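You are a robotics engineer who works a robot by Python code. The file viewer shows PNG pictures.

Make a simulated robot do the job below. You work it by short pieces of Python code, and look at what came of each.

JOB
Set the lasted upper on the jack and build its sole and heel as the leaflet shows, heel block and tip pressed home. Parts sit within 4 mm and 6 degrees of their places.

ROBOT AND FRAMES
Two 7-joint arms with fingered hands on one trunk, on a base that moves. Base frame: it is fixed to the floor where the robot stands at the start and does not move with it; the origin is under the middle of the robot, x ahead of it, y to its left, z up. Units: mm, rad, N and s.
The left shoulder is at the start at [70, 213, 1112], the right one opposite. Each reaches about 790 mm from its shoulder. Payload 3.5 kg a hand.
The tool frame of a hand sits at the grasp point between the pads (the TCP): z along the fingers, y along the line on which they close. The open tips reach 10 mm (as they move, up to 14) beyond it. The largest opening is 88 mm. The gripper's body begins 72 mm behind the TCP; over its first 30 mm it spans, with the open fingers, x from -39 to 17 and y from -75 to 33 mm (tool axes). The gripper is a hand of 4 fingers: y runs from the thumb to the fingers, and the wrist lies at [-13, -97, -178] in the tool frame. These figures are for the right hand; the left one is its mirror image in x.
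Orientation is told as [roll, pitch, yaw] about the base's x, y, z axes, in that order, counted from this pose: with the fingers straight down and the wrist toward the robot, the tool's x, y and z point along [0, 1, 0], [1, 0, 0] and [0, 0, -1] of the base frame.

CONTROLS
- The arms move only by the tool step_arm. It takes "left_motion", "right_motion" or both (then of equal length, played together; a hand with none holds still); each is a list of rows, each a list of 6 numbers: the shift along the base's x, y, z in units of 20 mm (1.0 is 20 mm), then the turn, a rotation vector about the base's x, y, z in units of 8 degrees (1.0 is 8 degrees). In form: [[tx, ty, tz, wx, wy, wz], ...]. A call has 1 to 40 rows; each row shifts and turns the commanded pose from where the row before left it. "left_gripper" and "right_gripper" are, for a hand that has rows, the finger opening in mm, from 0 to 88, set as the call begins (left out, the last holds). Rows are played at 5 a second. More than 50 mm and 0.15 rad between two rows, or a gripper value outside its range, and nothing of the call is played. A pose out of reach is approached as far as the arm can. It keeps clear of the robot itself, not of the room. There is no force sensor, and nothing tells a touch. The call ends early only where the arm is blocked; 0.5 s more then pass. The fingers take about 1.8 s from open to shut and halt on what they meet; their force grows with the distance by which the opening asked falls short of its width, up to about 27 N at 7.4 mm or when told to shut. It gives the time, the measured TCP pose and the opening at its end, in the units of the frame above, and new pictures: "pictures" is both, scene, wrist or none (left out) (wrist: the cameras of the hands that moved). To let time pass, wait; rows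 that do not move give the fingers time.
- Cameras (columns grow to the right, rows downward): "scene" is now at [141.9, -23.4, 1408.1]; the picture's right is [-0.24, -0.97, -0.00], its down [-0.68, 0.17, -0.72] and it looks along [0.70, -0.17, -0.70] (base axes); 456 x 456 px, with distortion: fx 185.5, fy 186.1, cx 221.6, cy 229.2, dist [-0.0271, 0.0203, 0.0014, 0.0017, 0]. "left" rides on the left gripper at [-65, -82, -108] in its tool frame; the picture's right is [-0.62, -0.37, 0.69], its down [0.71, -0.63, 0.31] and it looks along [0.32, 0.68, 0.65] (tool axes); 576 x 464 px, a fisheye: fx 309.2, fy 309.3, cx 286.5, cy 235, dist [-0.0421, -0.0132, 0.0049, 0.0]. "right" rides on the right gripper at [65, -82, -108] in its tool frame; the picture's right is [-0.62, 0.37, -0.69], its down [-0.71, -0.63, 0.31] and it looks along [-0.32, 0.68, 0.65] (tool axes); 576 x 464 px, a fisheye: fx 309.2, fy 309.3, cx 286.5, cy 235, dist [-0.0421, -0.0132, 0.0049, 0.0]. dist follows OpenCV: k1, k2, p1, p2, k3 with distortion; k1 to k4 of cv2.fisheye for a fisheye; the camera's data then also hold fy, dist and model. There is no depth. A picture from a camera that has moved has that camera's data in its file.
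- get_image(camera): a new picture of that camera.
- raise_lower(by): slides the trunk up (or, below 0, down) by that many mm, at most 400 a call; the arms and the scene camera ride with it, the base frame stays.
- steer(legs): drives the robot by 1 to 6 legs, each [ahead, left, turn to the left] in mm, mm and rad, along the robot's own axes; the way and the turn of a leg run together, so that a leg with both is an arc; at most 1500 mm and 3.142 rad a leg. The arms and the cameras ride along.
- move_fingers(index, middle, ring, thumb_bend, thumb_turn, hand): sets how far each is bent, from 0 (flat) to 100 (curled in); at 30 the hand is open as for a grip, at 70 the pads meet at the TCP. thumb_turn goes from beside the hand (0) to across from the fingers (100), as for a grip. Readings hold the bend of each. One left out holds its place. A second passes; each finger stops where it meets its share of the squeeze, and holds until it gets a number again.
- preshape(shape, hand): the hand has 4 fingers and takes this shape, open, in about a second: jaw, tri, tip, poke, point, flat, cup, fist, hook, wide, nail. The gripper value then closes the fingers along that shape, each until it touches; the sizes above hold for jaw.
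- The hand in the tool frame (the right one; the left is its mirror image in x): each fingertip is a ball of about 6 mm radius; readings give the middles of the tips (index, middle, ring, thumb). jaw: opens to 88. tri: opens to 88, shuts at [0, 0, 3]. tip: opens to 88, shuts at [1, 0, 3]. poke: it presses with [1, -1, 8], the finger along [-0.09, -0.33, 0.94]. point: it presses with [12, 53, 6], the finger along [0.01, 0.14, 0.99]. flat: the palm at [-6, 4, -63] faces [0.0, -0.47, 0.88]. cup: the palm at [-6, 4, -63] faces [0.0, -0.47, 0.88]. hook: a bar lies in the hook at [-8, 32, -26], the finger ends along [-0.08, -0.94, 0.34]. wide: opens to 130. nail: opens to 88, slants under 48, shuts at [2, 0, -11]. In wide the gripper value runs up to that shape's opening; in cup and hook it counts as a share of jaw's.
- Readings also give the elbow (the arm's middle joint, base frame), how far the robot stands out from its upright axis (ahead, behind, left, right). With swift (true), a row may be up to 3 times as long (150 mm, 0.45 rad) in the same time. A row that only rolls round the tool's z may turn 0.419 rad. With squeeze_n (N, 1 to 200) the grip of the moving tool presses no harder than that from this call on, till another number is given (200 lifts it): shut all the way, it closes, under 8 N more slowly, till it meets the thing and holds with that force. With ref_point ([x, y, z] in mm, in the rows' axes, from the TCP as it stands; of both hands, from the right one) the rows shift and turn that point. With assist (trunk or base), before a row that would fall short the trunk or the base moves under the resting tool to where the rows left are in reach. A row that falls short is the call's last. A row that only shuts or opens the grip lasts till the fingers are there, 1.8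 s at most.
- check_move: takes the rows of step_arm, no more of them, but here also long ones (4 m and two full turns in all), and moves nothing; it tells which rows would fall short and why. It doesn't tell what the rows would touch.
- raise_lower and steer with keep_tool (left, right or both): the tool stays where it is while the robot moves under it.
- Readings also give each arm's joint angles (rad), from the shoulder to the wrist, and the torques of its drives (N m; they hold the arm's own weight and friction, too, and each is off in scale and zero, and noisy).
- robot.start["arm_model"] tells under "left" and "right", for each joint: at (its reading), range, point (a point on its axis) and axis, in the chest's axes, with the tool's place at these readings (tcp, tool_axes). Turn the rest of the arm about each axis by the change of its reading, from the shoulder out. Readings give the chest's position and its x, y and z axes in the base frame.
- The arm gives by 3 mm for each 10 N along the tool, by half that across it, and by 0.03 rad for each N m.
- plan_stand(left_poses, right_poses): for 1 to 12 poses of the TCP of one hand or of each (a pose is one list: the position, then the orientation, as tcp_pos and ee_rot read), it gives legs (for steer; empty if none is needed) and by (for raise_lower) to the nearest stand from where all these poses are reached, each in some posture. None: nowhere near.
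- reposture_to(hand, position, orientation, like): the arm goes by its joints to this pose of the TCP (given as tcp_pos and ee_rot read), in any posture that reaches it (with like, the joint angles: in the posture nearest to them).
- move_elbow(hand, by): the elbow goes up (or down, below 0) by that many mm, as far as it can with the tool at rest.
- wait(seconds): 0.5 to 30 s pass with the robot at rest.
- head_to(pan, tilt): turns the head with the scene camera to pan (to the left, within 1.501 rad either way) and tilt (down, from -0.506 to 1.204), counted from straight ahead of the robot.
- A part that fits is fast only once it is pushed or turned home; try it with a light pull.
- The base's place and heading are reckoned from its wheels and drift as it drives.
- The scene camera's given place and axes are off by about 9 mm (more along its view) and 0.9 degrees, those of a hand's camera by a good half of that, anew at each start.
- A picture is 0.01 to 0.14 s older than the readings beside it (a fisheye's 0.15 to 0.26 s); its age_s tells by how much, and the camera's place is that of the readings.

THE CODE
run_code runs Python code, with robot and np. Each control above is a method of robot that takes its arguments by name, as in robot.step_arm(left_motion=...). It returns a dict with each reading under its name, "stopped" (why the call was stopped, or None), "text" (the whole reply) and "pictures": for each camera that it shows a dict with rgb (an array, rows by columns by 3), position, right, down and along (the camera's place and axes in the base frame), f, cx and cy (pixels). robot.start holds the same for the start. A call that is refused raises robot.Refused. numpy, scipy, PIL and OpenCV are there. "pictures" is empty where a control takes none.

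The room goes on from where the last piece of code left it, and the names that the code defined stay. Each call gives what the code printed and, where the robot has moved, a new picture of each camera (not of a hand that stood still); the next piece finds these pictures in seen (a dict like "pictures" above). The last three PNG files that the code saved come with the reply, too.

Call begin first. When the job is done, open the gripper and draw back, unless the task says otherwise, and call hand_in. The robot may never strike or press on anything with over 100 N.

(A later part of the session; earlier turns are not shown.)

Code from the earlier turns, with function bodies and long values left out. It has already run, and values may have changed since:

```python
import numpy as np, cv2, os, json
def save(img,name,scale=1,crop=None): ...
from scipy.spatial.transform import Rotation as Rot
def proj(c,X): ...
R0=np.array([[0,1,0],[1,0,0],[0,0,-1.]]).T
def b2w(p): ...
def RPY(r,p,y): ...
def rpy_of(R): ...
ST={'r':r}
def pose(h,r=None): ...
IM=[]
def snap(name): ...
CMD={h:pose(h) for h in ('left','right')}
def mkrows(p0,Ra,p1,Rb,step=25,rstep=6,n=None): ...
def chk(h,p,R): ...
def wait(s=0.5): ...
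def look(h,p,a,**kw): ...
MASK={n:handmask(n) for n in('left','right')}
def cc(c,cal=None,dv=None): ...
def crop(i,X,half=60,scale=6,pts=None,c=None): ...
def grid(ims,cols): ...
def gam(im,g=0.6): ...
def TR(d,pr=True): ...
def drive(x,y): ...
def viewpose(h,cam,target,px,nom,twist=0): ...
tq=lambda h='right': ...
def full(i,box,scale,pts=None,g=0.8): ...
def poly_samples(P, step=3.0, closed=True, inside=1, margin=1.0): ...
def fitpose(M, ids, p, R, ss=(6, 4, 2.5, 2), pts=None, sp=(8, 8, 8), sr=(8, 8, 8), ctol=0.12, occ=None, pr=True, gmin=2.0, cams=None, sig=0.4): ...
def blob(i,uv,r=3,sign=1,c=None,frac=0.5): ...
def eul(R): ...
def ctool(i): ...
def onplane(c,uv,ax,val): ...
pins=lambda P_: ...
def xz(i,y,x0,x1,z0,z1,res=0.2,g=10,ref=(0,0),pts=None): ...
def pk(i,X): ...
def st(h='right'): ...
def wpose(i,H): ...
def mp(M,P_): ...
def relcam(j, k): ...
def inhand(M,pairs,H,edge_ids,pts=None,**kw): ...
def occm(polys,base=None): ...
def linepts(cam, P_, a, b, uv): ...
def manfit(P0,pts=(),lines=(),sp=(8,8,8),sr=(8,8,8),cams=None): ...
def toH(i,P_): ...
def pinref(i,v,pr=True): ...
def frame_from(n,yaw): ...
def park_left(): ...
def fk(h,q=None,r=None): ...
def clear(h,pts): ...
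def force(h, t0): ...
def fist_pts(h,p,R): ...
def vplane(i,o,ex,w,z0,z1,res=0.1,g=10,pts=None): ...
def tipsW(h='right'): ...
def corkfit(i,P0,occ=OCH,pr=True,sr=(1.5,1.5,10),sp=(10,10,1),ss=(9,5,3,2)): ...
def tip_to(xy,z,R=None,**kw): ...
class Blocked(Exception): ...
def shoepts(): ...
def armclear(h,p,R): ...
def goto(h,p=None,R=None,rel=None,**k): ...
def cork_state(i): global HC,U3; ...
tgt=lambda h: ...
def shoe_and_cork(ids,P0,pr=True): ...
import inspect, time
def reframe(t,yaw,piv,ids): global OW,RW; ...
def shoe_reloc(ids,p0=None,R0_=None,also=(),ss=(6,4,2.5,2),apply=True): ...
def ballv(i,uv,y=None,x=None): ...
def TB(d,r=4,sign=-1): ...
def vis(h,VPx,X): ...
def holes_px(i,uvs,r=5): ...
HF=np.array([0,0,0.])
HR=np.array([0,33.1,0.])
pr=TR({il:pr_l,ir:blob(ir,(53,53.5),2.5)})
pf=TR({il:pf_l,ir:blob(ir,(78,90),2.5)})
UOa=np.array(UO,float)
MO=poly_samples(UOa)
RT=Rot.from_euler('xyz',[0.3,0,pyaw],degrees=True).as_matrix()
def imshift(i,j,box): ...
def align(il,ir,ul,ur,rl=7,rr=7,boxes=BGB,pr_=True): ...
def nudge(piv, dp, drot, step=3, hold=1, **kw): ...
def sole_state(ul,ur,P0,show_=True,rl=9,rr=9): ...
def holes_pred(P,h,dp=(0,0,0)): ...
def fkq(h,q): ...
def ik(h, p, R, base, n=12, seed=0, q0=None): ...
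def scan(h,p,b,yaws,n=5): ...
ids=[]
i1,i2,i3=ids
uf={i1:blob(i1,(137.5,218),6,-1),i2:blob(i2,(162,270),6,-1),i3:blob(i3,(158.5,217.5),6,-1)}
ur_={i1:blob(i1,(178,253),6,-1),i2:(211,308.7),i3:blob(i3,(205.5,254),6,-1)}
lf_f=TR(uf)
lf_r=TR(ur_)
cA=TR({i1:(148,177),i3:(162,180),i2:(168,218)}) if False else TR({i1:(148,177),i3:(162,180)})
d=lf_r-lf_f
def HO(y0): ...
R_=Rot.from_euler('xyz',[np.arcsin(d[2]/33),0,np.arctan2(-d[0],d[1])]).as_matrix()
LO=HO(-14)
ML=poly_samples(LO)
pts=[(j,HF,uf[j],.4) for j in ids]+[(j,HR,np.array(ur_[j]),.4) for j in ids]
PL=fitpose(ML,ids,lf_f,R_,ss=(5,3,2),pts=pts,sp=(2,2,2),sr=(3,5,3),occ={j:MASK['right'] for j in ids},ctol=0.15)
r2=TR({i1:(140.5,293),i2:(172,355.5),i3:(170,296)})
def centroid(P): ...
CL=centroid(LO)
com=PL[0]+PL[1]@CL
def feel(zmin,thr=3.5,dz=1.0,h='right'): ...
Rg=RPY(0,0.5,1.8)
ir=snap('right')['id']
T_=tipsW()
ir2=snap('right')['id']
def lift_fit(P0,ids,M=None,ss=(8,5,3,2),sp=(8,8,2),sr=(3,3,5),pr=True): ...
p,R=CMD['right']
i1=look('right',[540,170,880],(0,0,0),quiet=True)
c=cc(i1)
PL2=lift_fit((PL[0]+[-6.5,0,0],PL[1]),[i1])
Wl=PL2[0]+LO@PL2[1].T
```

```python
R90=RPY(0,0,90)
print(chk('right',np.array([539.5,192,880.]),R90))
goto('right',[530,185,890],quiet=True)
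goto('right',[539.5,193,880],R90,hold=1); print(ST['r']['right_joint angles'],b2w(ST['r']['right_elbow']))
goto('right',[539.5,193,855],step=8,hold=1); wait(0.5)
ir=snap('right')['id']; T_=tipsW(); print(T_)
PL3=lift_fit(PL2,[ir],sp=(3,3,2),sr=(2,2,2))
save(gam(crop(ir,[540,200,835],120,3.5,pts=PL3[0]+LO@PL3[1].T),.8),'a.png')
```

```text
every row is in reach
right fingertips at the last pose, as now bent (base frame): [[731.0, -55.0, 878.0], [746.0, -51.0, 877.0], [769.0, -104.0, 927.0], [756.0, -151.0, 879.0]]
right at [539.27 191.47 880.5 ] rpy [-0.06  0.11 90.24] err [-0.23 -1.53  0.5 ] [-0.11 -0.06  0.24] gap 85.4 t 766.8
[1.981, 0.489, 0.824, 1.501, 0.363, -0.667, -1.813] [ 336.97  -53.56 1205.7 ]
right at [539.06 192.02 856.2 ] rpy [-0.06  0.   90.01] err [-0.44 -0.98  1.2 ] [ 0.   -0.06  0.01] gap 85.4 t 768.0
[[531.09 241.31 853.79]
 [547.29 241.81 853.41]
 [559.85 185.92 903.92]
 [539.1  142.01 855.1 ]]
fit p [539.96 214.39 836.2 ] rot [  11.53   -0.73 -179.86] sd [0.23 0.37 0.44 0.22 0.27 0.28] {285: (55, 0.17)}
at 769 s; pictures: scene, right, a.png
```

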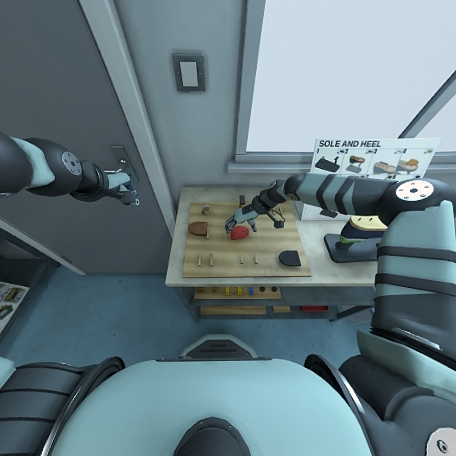

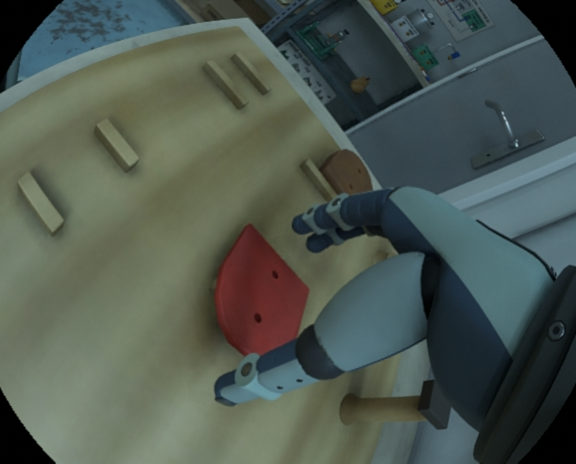

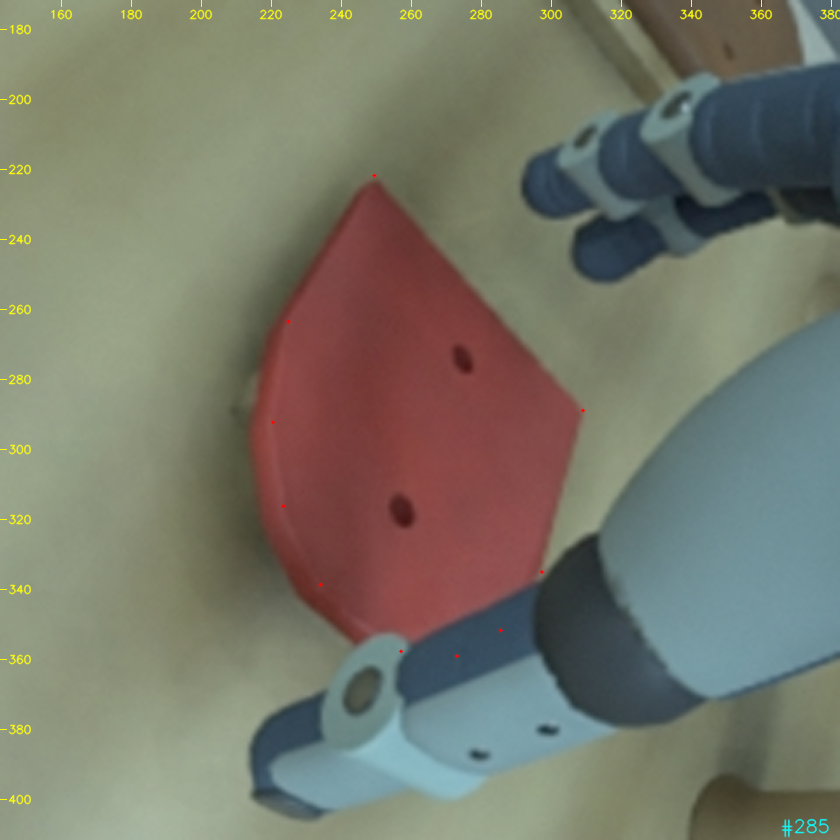

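```python
goto('right',[539.8,193,843],step=4,hold=1)
log=feel(834,thr=2.5)
zc=log[-1][1]; p,R=CMD['right']
goto('right',[p[0],p[1],zc+0.6],step=2,hold=1)
t0=tq('right')
goto('right',rel=[0,-14,0],step=1.5,hold=1); print(force('right',t0))
ir=snap('right')['id']; T_=tipsW(); print(T_)
PL4=lift_fit((PL3[0]+[0,-5.5,0],PL3[1]),[ir],sp=(3,4,2),sr=(3,2,3))
save(gam(crop(ir,[540,195,835],120,3.5,pts=PL4[0]+LO@PL4[1].T),.8),'a.png')
```

```text
right at [538.38 191.02 843.4 ] rpy [-0.06  0.   90.01] err [-1.42 -1.98  0.4 ] [ 0.   -0.06  0.01] gap 85.4 t 769.6
[[842.0, 841.4, -0.5], [841.0, 840.7, 0.3], [840.0, 839.6, 0.2], [839.0, 838.8, 0.4], [838.0, 838.6, 0.4], [837.0, 838.3, 2.8]]
right at [539.35 190.75 838.6 ] rpy [-0.17 -0.11 90.01] err [-0.45 -2.25 -0.3 ] [ 0.11 -0.17  0.01] gap 85.4 t 773.3
right at [537.53 177.46 838.7 ] rpy [-0.17  0.   90.01] err [-2.27 -1.54 -0.2 ] [ 0.   -0.17  0.01] gap 85.4 t 775.6
[-0.13 -0.03 -0.79]
[[529.53 226.56 836.08]
 [544.13 227.66 836.62]
 [558.19 171.17 886.26]
 [537.54 127.26 837.4 ]]
fit p [539.94 205.17 835.44] rot [  14.39   -0.83 -179.42] sd [0.28 0.59 0.53 0.3  0.23 0.42] {286: (35, 0.2)}
at 776 s; pictures: scene, right, a.png
```

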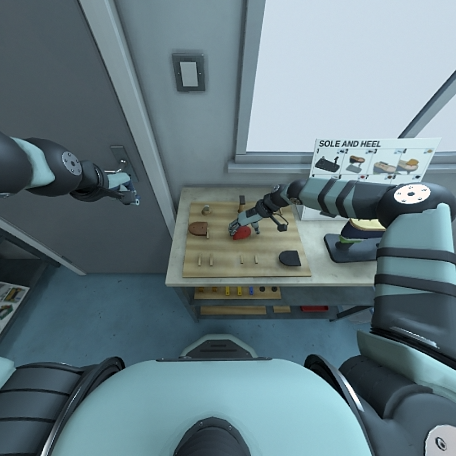

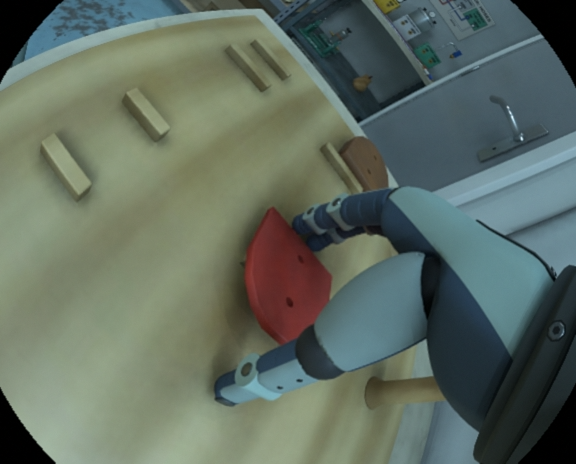

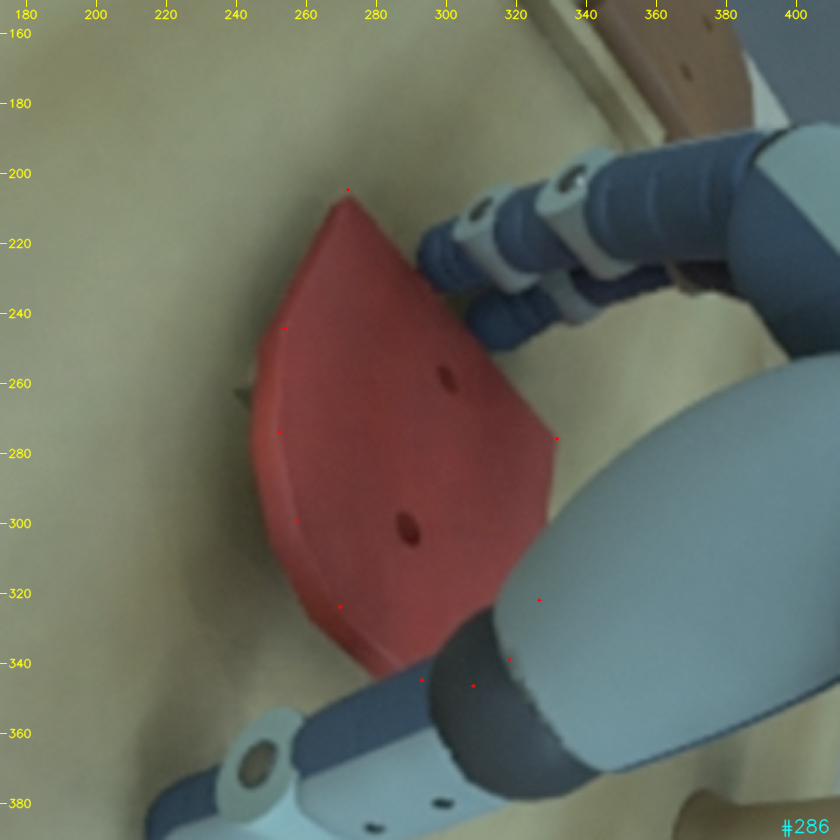

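```python
goto('right',rel=[0,-2,0],step=1.0,hold=1)
goto('right',rel=[0,2,5],step=1.0,hold=0,quiet=True)
goto('right',rel=[0,6,5],step=2,hold=1); wait(0.5)
goto('right',rel=[0,0,20],step=6,hold=1); wait(0.5)
ir=snap('right')['id']
P0=(np.array([540,202.5,839.]),Rot.from_euler('xyz',[0,0,180],degrees=True).as_matrix())
PL5=lift_fit(P0,[ir],sp=(3,4,2),sr=(8,2,3))
save(gam(crop(ir,[540,190,835],120,3.5,pts=PL5[0]+LO@PL5[1].T),.8),'a.png')
```

```text
right at [538.94 175.08 840.2 ] rpy [-0.17  0.   90.01] err [-0.86 -1.92  1.3 ] [ 0.   -0.17  0.01] gap 85.4 t 776.3
right at [538.29 183.52 848.8 ] rpy [-0.17  0.   90.01] err [-1.51 -1.48 -0.1 ] [ 0.   -0.17  0.01] gap 85.4 t 779.1
right at [538.8  182.42 867.4 ] rpy [-0.17  0.   90.01] err [-1.   -2.58 -1.5 ] [ 0.   -0.17  0.01] gap 85.4 t 781.1
fit p [540.91 204.79 839.27] rot [  -2.73   -0.62 -179.68] sd [0.19 0.27 0.38 0.37 0.26 0.22] {287: (60, 0.14)}
at 782 s; pictures: scene, right, a.png
```

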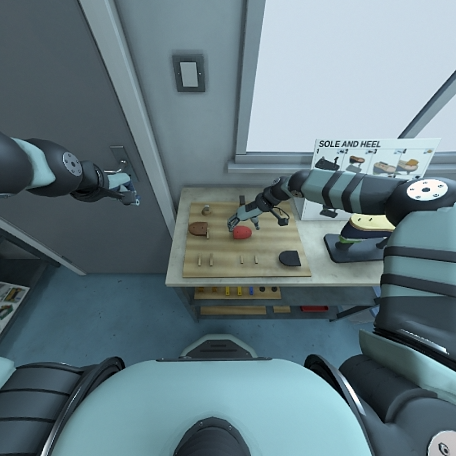

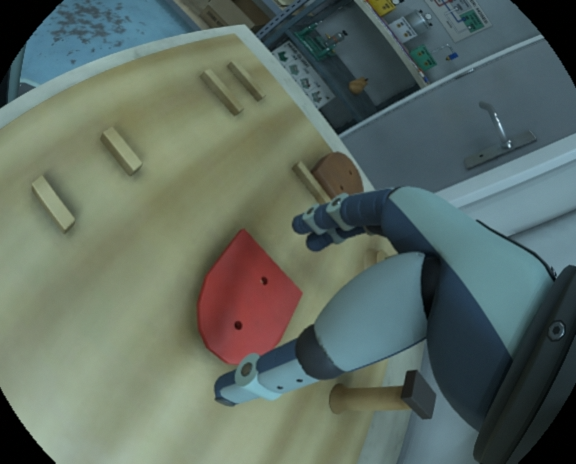

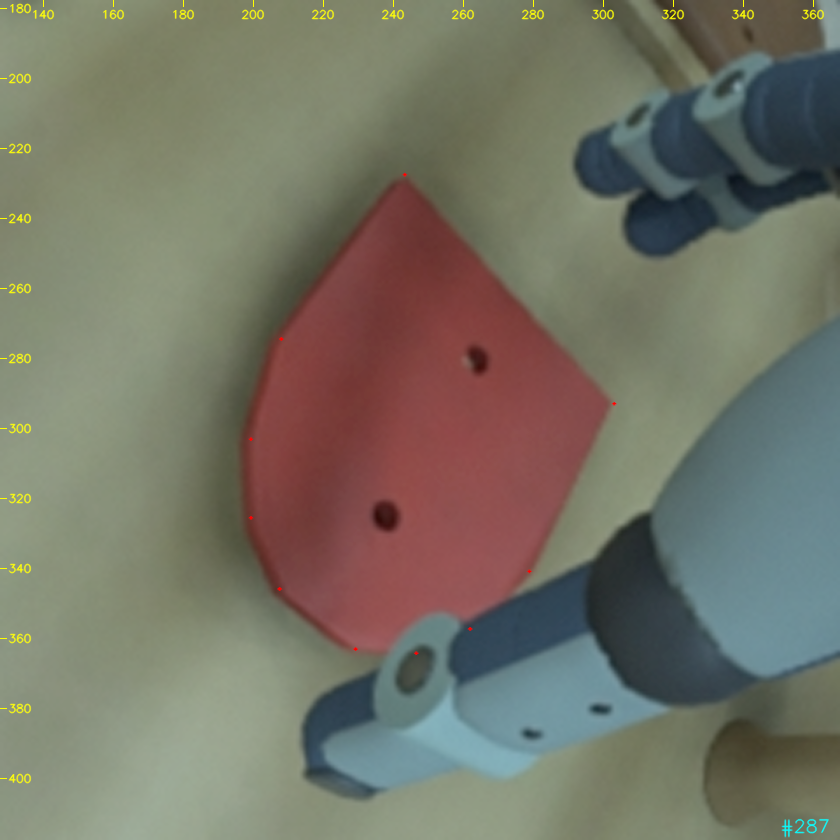

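```python
goto('right',[535,185,885],quiet=True)
goto('right',[540,175,885],RPY(0,0,0),grip=72,hold=1); wait(0.5)
i1=snap('right')['id']
PL6=lift_fit((PL5[0],P0[1]),[i1],sp=(3,3,2),sr=(3,2,3))
goto('right',[540,186.5,858],step=8,hold=1); wait(0.5)
i2=snap('right')['id']
PL7=lift_fit((PL6[0],P0[1]),[i2],sp=(3,3,2),sr=(3,2,3))
PL8=lift_fit((PL6[0],P0[1]),[287,i1,i2],sp=(3,3,2),sr=(3,2,3))
print(tipsW(),PL7[0]+PL7[1]@CL)
save(grid([gam(crop(i,[540,187,835],110,3.5,pts=P[0]+LO@P[1].T),.8) for i,P in ((i1,PL6),(i2,PL7))],2),'a.png')
```

```text
right at [537.57 173.6  884.7 ] rpy [0.06 0.17 0.23] err [-2.43 -1.4  -0.3 ] [0.06 0.17 0.23] gap 71.5 t 785.6
fit p [539.96 205.74 840.  ] rot [  1.02  -1.3  179.18] sd [0.23 0.11 0.47 0.5  0.32 0.39] {288: (61, 0.12)}
right at [538.12 185.48 856.9 ] rpy [0.   0.29 0.46] err [-1.88 -1.02 -1.1 ] [-0.    0.29  0.46] gap 71.5 t 787.5
fit p [539.67 205.27 840.27] rot [  0.72  -0.99 179.21] sd [0.39 0.17 0.66 0.46 0.46 0.45] {289: (44, 0.08)}
fit p [540.1  204.93 839.64] rot [  -0.35   -0.52 -179.85] sd [0.07 0.09 0.09 0.23 0.14 0.22] {287: (60, 0.69), 288: (62, 0.23), 289: (45, 0.24)}
[[579.84 192.4  852.09]
 [580.06 179.2  854.29]
 [532.52 164.62 903.33]
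 [495.22 184.92 856.42]] [539.45 188.72 840.48]
at 788 s; pictures: scene, right, a.png
```

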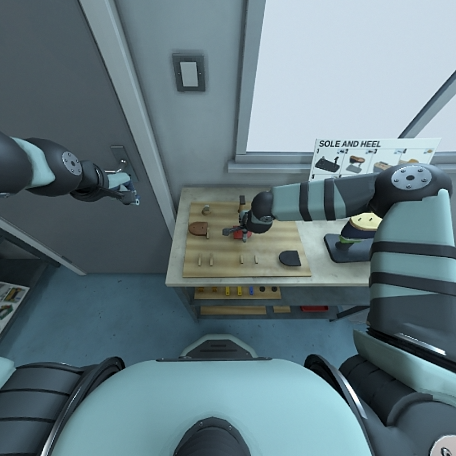

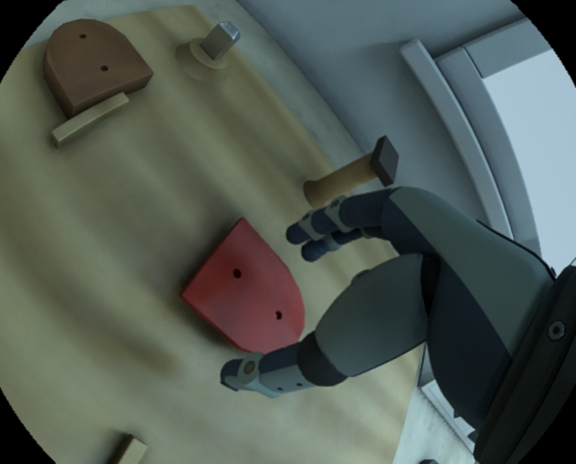

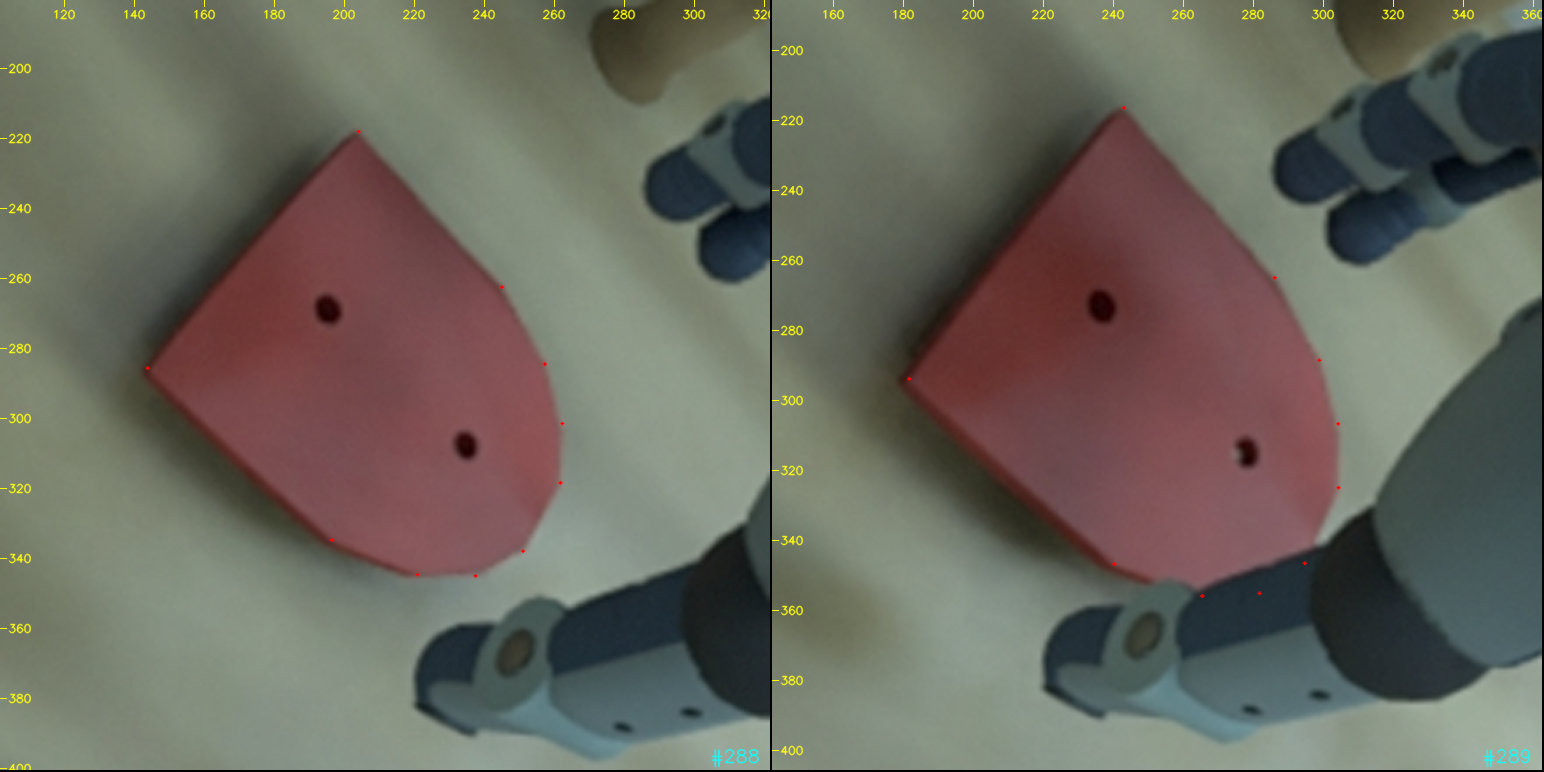

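```python
Rg=RPY(0,-0.8,-0.6)
goto('right',[541.7,191.3,848],Rg,step=4,hold=1)
goto('right',[541.7,191.3,840.6],step=2,hold=1); print(tipsW())
ia=snap('right')['id']
goto('right',grip=53,hold=8,squeeze_n=4); wait(1.0)
print(ST['r']['right_fingertips'],ST['r']['right_finger_gap'],ST['r']['right_bend'])
ib=snap('right')['id']
P9=lift_fit(PL7,[ib],sp=(3,3,2),sr=(3,2,3)); H=toH(ib,P9); print('in hand',R0@H[0],eul(R0@H[1]))
save(grid([gam(full(i,(180,200,380,400),4),.8) for i in (ia,ib)],2),'a.png')
```

```text
right at [539.35 191.36 847.  ] rpy [-0.   -0.69 -0.17] err [-2.35  0.06 -1.  ] [0.   0.11 0.43] gap 71.5 t 789.0
right at [540.   189.82 840.6 ] rpy [-0.11 -0.57 -0.52] err [-1.7  -1.48 -0.  ] [-0.11  0.23  0.08] gap 71.5 t 790.0
[[581.8  196.04 836.2 ]
 [581.76 182.84 838.43]
 [533.25 169.17 886.78]
 [497.01 190.01 839.27]]
right at [539.88 189.74 840.7 ] rpy [-0.   -0.69 -0.52] err [-1.82 -1.56  0.1 ] [0.   0.11 0.08] gap 54.3 t 792.8
[[6.4, 34.3, 3.2], [-7.5, 33.9, 4.3], [-20.9, -4.8, -52.8], [-0.5, -32.6, 2.1]] 54.3 [44.0, 45.0, 100.0, 46.0, 100.0]
fit p [540.06 204.81 840.33] rot [  0.53  -0.82 178.59] sd [0.93 0.48 1.36 0.56 0.94 0.69] {291: (26, 0.11)}
in hand [-0.21 15.75 -0.33] [  0.51  -1.47 179.39]
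at 794 s; pictures: scene, right, a.png
```

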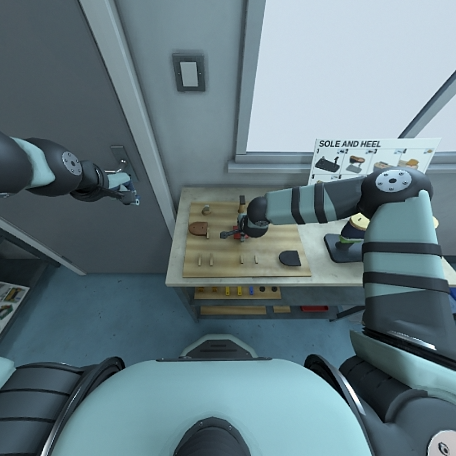

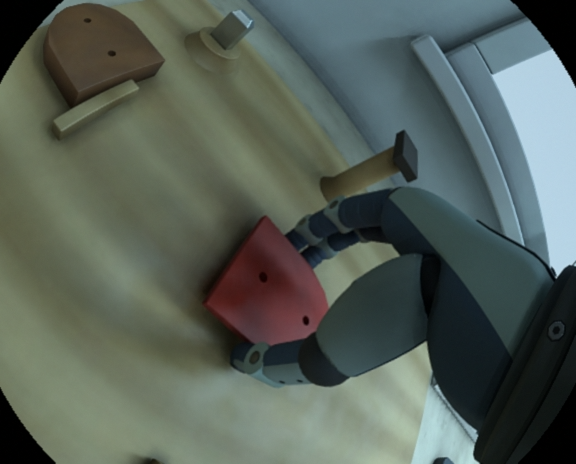

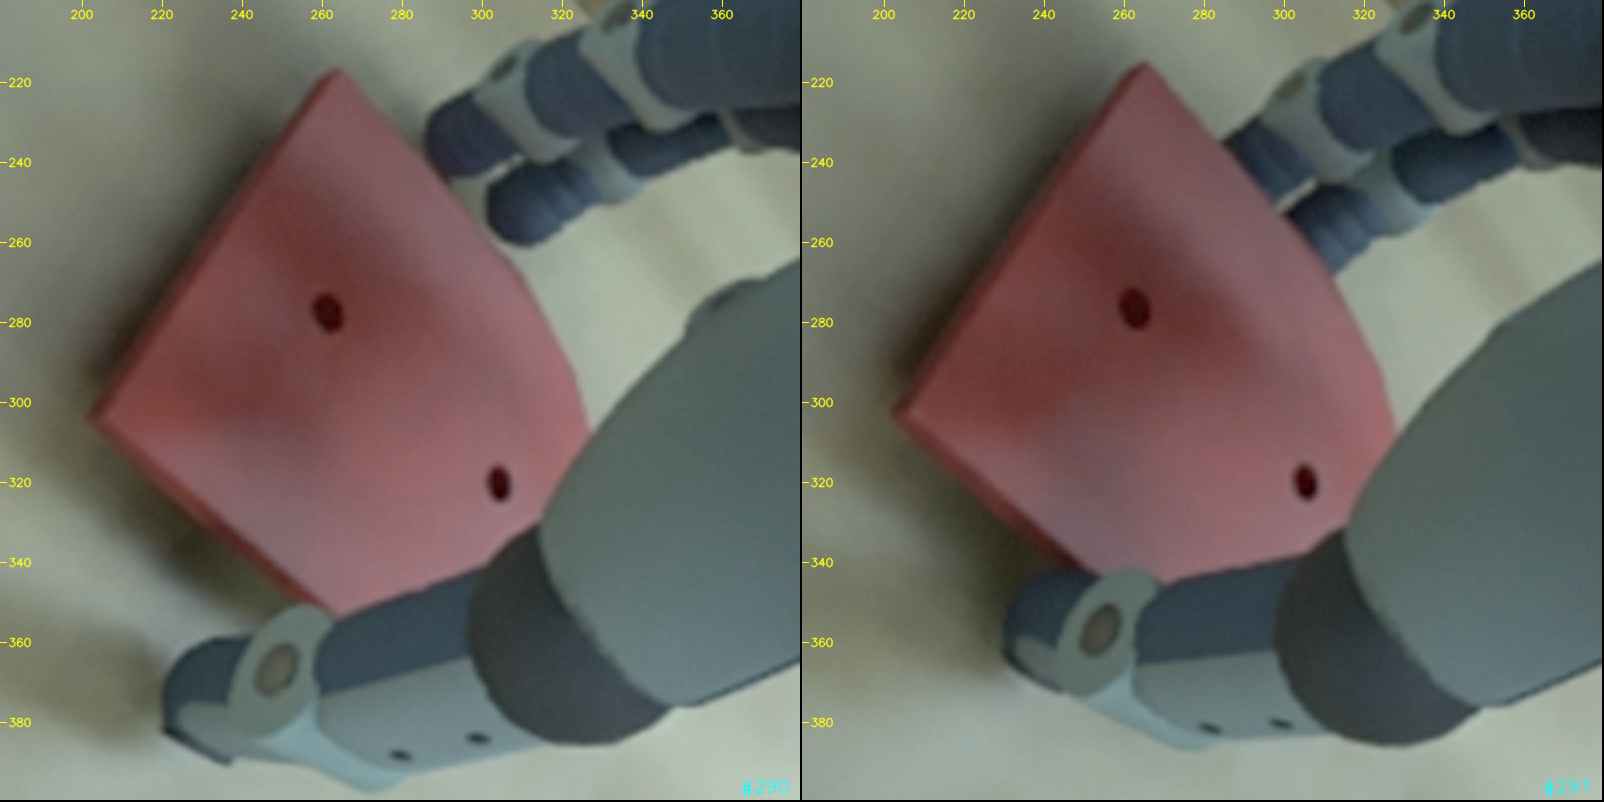

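```python
h0=holes_px(ib,[(305.5,320),(262.5,276.5)],6); print(h0.ravel())
goto('right',rel=[0,0,15],step=3,hold=1); wait(0.5)
ir=snap('right')['id']; h1=holes_px(ir,h0,7); print(h1.ravel(),ST['r']['right_finger_gap'],ST['r']['right_bend'])
wait(2.0); ir2=snap('right')['id']; h2=holes_px(ir2,h1,7); print(h2.ravel(),ST['r']['right_finger_gap'])
save(grid([gam(full(i,(180,200,380,400),4),.8) for i in (ib,ir2)],2),'a.png')
t_=time.time()
for b in ((30,0,0,1260),(30,-100,0,1260),(30,100,0,1260),(45,-50,0,1200),(45,-50,0,1130),(30,-50,0.3,1260)):
    o=ik('right',[476,-156,995],RPY(0,0,179),b,n=5); print(b,[(round(float(x[0]),2),x[1].round(2).tolist(),x[2].round().tolist()) for x in o[:1]])
print(time.time()-t_)
```

```text
[305.5  320.29 262.82 276.87]
right at [540.09 189.2  855.1 ] rpy [-0.   -0.57 -0.52] err [-1.61 -2.1  -0.5 ] [0.   0.23 0.08] gap 54.3 t 795.2
[304.74 320.35 262.65 276.13] 54.3 [44.0, 45.0, 100.0, 46.0, 99.0]
[304.75 320.34 262.6  276.18] 54.3
(30, 0, 0, 1260) [(0.26, [2.01, -0.14, -0.16, 1.29, -0.87, -1.3, -2.36], [374.0, -175.0, 1361.0])]
(30, -100, 0, 1260) [(0.19, [1.95, -0.21, 0.1, 1.14, -0.8, -1.37, -2.14], [376.0, -247.0, 1340.0])]
(30, 100, 0, 1260) [(0.35, [1.97, -0.05, -0.43, 1.26, -1.07, -1.27, -2.44], [380.0, -109.0, 1352.0])]
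(45, -50, 0, 1200) [(0.25, [2.17, -0.15, 0.02, 1.37, -0.87, -1.38, -2.2], [369.0, -217.0, 1343.0])]
(45, -50, 0, 1130) [(0.37, [2.28, -0.03, 0.17, 1.35, -0.91, -1.57, -2.04], [355.0, -248.0, 1301.0])]
(30, -50, 0.3, 1260) [(0.39, [2.16, -0.01, -0.28, 1.65, -0.69, -1.11, -2.52], [408.0, -161.0, 1402.0])]
4.018826007843018
at 798 s; pictures: scene, right, a.png
```

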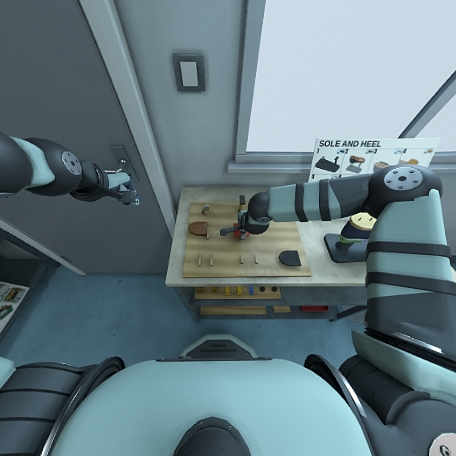

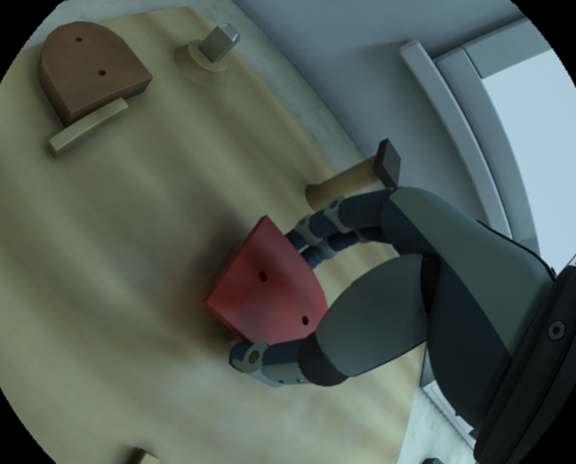

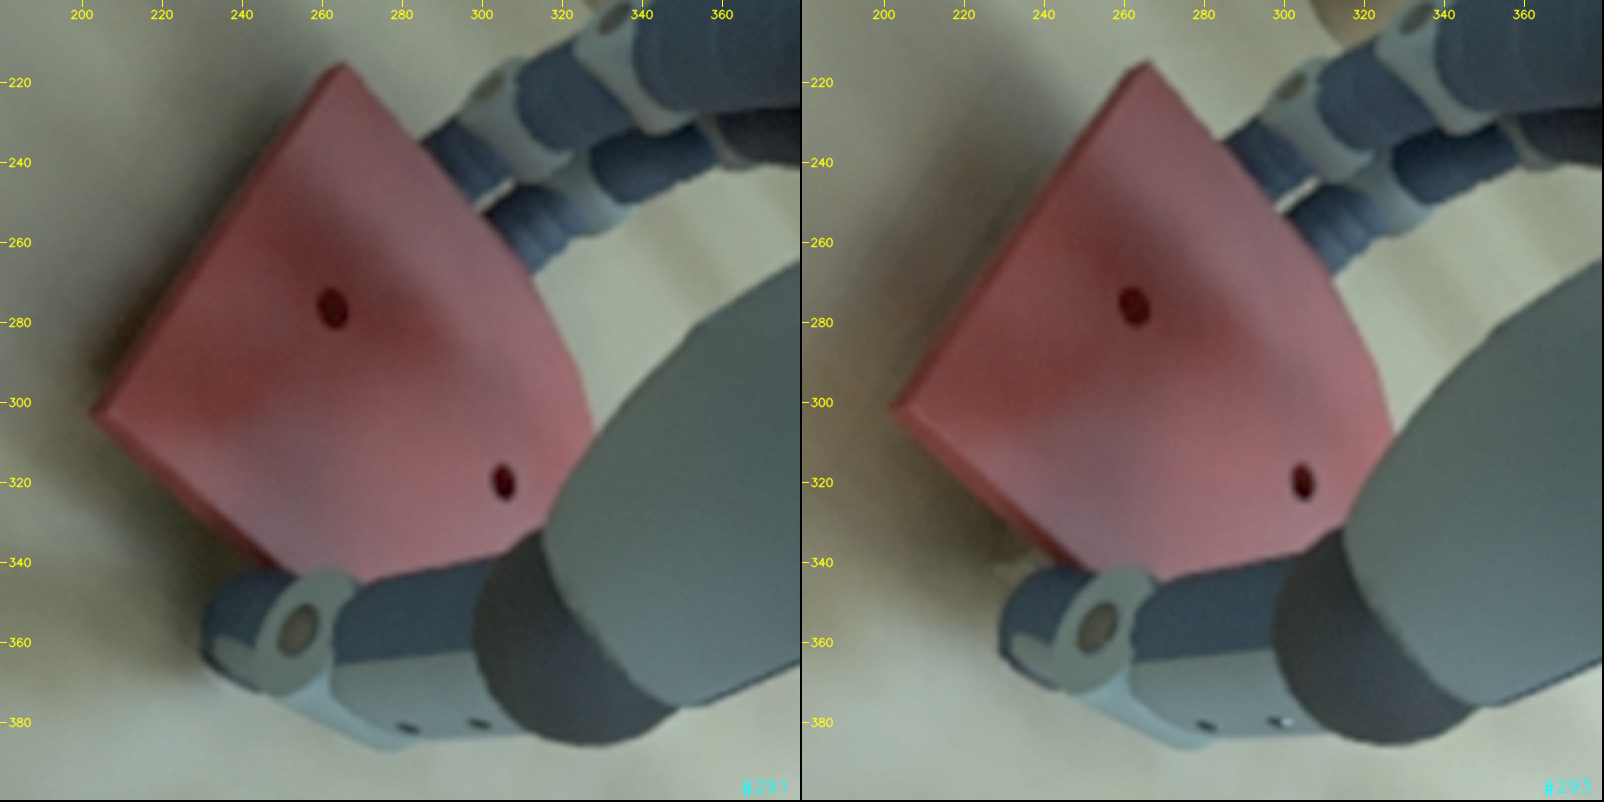

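```python
goto('right',rel=[-10,0,50],step=10,quiet=True)
goto('right',[460,170,1045],step=15,quiet=True)
r=drive(35,-20)
ir=snap('right')['id']; h1=holes_px(ir,h2,7); print(h1.ravel(),ST['r']['right_finger_gap'])
p,R=CMD['right']; print(p)
rows=mkrows(p,R,[476,-156,1045],RPY(0,0,90),n=15)+mkrows(np.array([476,-156,1045.]),RPY(0,0,90),[476,-156,1045],RPY(0,0,179),n=15)+mkrows(np.array([476,-156,1045.]),RPY(0,0,179),[476,-156,988],RPY(0,0,179),n=5)
print(robot.check_move(right_motion=rows)['text'])
```

```text
base [ 30.5  -16.35  -0.01] stopped None
[304.63 320.23 262.85 276.31] 54.3
[ 474.11 -135.49 1045.6 ]
every row is in reach
right fingertips at the last pose, as now bent (base frame): [[713.0, -466.0, 985.0], [711.0, -452.0, 984.0], [747.0, -432.0, 1041.0], [779.0, -449.0, 986.0]]
at 805 s; pictures: scene, right, left
```

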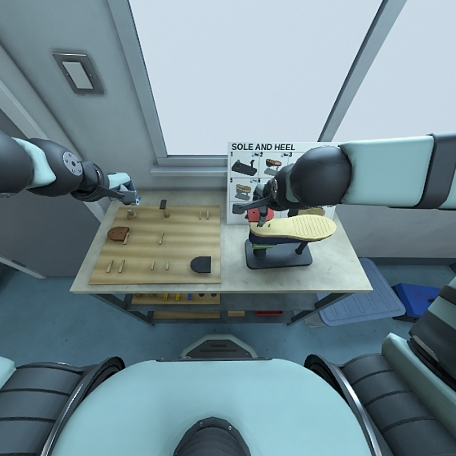

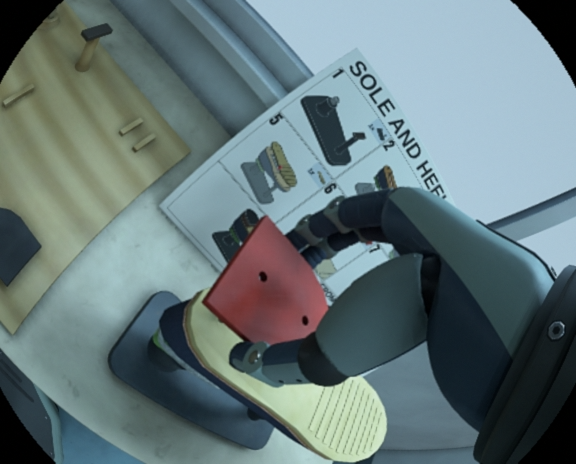

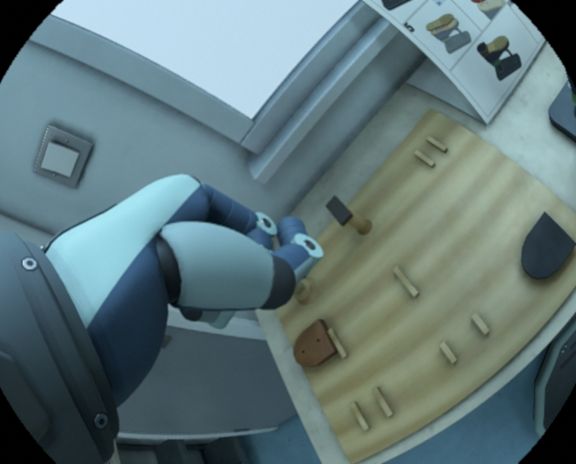

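```python
goto('right',[465,-150,1040],RPY(0,0,90),rstep=4,quiet=True)
goto('right',[465,-150,1040],RPY(0,0,179),rstep=4,hold=1)
print(ST['r']['right_joint angles'],b2w(ST['r']['right_elbow']),ST['r']['chest position'])
ir=snap('right')['id']; h1=holes_px(ir,h1,7); print(h1.ravel(),ST['r']['right_finger_gap'])
def hand_cloud(h,p,R,fist=False):
    s=-1 if h=='left' else 1
    zs=(-10,-35,-60,-100) if fist else (8,-20,-60,-100)
    ys=(-44,0,35) if fist else (-57,0,62)
    T=np.array([[x,y,z] for x in (-39,-8,22) for y in ys for z in zs]+[[75,-90,-115],[35,-90,-140],[-13,-97,-178],[-13,-50,-178],[30,-97,-178],[-55,-97,-178],[-13,-140,-178]])*[s,1,1]
    return p+T@R.T
for cam,px,nom in (((465,10,1105),(490,230),(-20,-15,-55)),((450,20,1115),(490,250),(-20,-10,-50)),((440,0,1100),(500,260),(-10,-10,-40)),((460,0,1090),(510,230),(-15,-25,-45))):
    V=viewpose('left',np.array(cam,float),[476,-156,995],px,nom)
    A=hand_cloud('left',*V,fist=True); B=hand_cloud('right',np.array([476,-156,988.]),RPY(0,0,179))
    print(V[0],rpy_of(V[1]),'dist',np.linalg.norm(A[:,None]-B[None],axis=2).min().round(),'xmax',A[:,0].max().round(),'shoe',np.linalg.norm(A[:,None]-shoepts()[None],axis=2).min().round(),chk('left',V[0],V[1])[:40])
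```

```text
right at [ 464.68 -149.38 1040.5 ] rpy [  0.06  -0.17 178.94] err [-0.32  0.62  0.5 ] [-0.05  0.17 -0.06] gap 54.3 t 816.1
[2.492, 0.003, 0.316, 1.442, -0.012, -1.695, -2.81] [ 300.84 -229.47 1331.6 ] [286.1, -393.9, 1113.8]
[305.58 320.48 261.69 276.2 ] 54.3
[ 561.82  -80.75 1036.09] [-24.7  -27.72 -47.7 ] dist 35.0 xmax 616.0 shoe 86.0 every row is in reach
left fingertips at
[ 552.61  -65.41 1047.66] [-28.7  -28.56 -40.62] dist 38.0 xmax 605.0 shoe 98.0 every row is in reach
left fingertips at
[ 552.74  -77.2  1039.27] [-30.01 -31.37 -34.05] dist 36.0 xmax 604.0 shoe 79.0 every row is in reach
left fingertips at
[ 567.81  -85.69 1031.75] [-24.31 -32.22 -43.22] dist 32.0 xmax 619.0 shoe 77.0 every row is in reach
left fingertips at
at 816 s; pictures: scene, right
```

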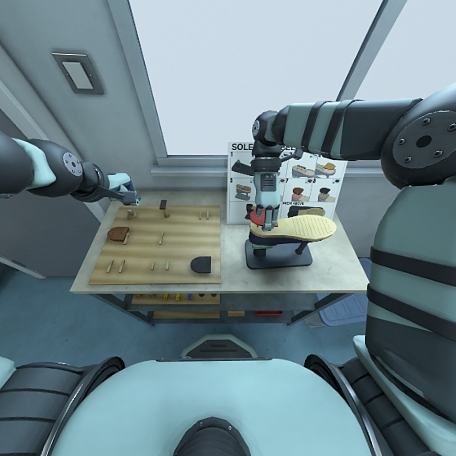

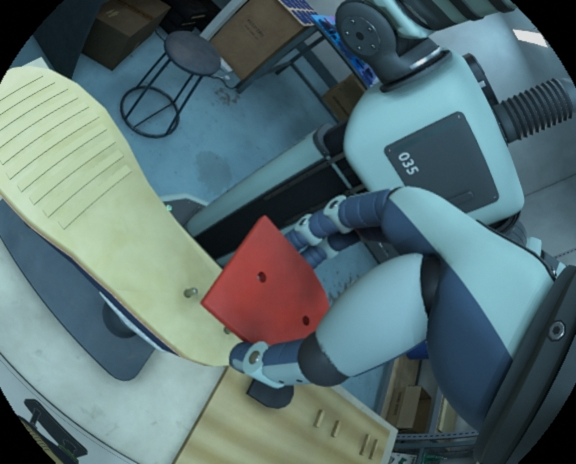

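```python
VH=viewpose('left',np.array([450,40,1125.]),[476,-156,995],(490,250),(-20,-10,-50))
A=hand_cloud('left',*VH,fist=True)
for q in ([476,-156,988.],[450,-145,1035.],[476,-156,1040.]):
    B=hand_cloud('right',np.array(q),RPY(0,0,179)); print(np.linalg.norm(A[:,None]-B[None],axis=2).min().round())
goto('right',[450,-145,1035],hold=1)
print(VH[0],rpy_of(VH[1]))
goto('left',VH[0]+[-20,60,30],VH[1],quiet=True); goto('left',VH[0],VH[1],step=12); wait(0.5)
il=snap('left')['id']; ir=snap('right')['id']
Xp=np.array([470,-156,1005.])
save(grid([crop(il,Xp,80,5,pts=[pr,pf]),crop(ir,Xp,100,4,pts=[pr,pf])],2),'a.png')
```

```text
53.0
62.0
53.0
right at [ 450.27 -144.12 1035.5 ] rpy [  0.06  -0.17 178.89] err [0.27 0.88 0.5 ] [-0.05  0.17 -0.11] gap 54.3 t 816.8
[ 551.36  -47.16 1058.01] [-29.66 -28.72 -40.65]
left at [ 551.96  -50.73 1055.5 ] rpy [-29.62 -28.76 -40.8 ] err [ 0.6  -3.57 -2.51] [-0.   -0.06 -0.13] gap 0.1 t 821.9
at 822 s; pictures: scene, right, left, a.png
```

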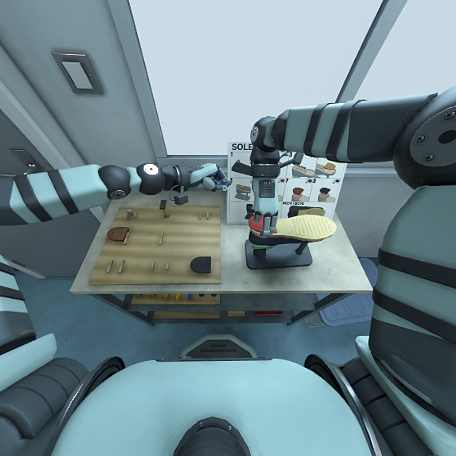

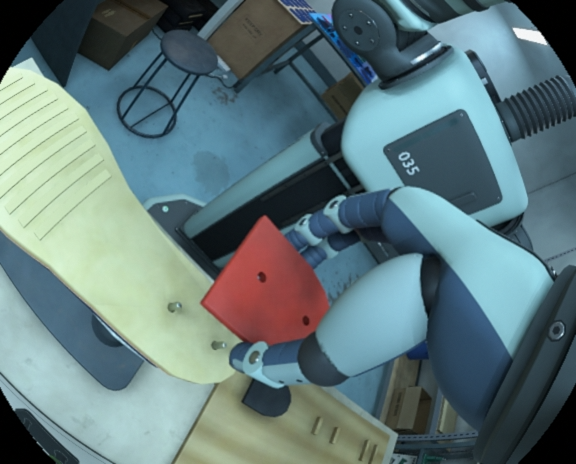

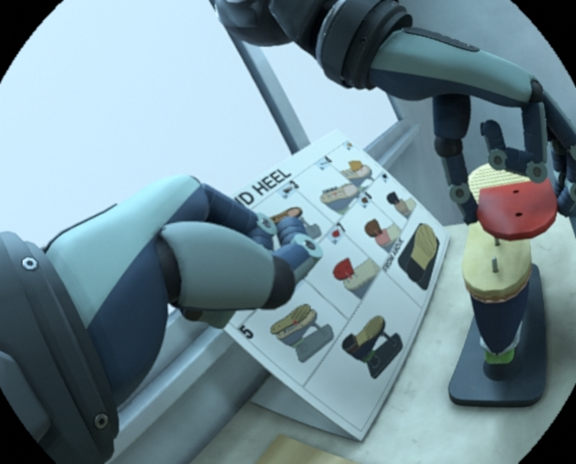

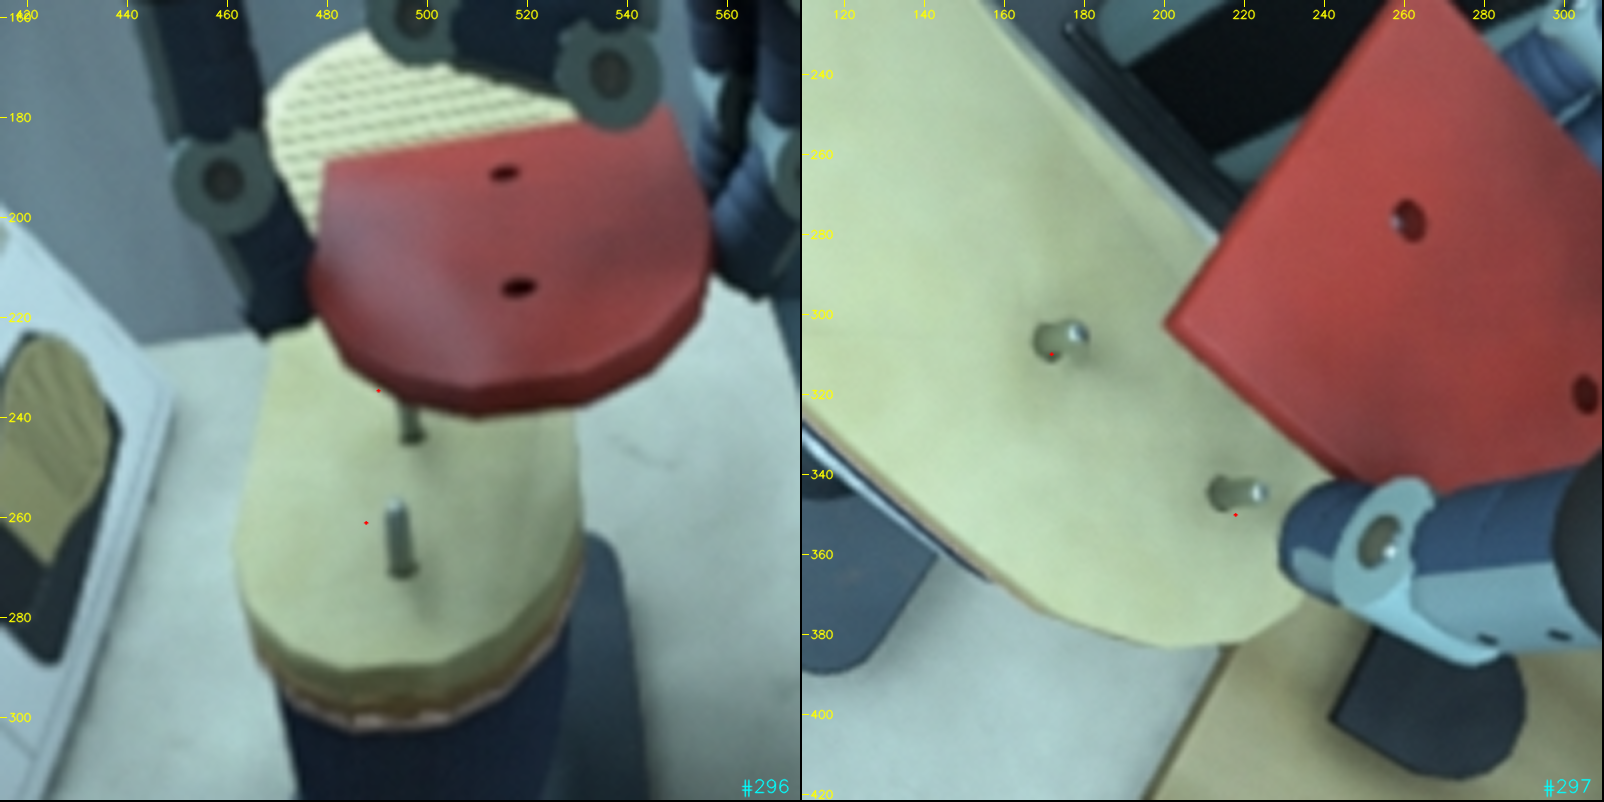

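```python
br=TR({il:(494.8,270.5),ir:(214.5,344.7)}); bf=TR({il:(497,244),ir:(171.5,307)}); tr_=TR({il:(493.7,257),ir:(224,344.5)})
ul=[blob(il,(518.5,214),4,-1),blob(il,(515.5,191),4,-1)]; ur=holes_px(ir,h1,7)
hr=TR({il:ul[0],ir:ur[0]}); hf=TR({il:ul[1],ir:ur[1]})
print(br-bf,hr-hf,np.degrees(np.arctan2(-(br-bf)[0],33.1)),np.degrees(np.arctan2(-(hr-hf)[0],33.1)))
pts=[(il,HR,ul[0],.3),(il,HF,ul[1],.3),(ir,HR,ur[0],.3),(ir,HF,ur[1],.3)]
PLh=fitpose(ML,[il,ir],hf,wpose(ir,H)[1],ss=(4,3,2),pts=pts,sp=(2,2,2),sr=(3,3,3),occ={j:MASK[IM[j]['name']] for j in (il,ir)},ctol=0.15)
PS=fitpose(MO,[il,ir],bf,RT,ss=(4,3,2),pts=[(il,HR,np.array([494.8,270.5]),.5),(il,HF,np.array([497,244.]),.5),(ir,HR,np.array([214.5,344.7]),.5),(ir,HF,np.array([171.5,307.]),.5)],sp=(2,2,2),sr=(2,2,2),occ={j:MASK[IM[j]['name']] for j in (il,ir)},ctol=0.12)
W_=np.vstack([PLh[0]+LO@PLh[1].T,PS[0]+UOa@PS[1].T])
save(grid([crop(il,Xp,80,5,pts=W_),full(ir,(0,50,350,400),2.3,pts=W_)],2),'a.png')
REF=(il,ir)
```

```text
[ 471.9  -139.48  988.02] [0.2, 0.2]
[ 471.17 -172.12  988.27] [0.3, 0.4]
[ 471.96 -139.95  998.86] [0.7, 0.9]
[ 449.78 -125.45 1035.66] [0.7, 0.8]
[ 449.03 -158.48 1035.03] [0.3, 0.5]
[ 0.74 32.64 -0.24] [ 0.76 33.03  0.63] -1.272772961957776 -1.3117351390049592
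fit p [ 449.36 -158.64 1035.16] rot [ 0.96 -1.21 -1.14] sd [0.09 0.08 0.06 0.1  0.16 0.22] {296: (59, 0.32), 297: (32, 0.51)}
    pt 296 [-0.85  0.35]
    pt 296 [-0.67  0.02]
    pt 297 [ 0.21 -0.52]
    pt 297 [-0.11 -0.17]
fit p [ 471.46 -172.91  987.86] rot [-0.15  0.39 -0.8 ] sd [0.04 0.11 0.1  0.04 0.16 0.05] {296: (83, 0.42), 297: (96, 0.22)}
    pt 296 [-0.11  0.06]
    pt 296 [-0.48  0.06]
    pt 297 [-0.61 -0.48]
    pt 297 [-1.52 -0.84]
at 822 s; pictures: a.png
```

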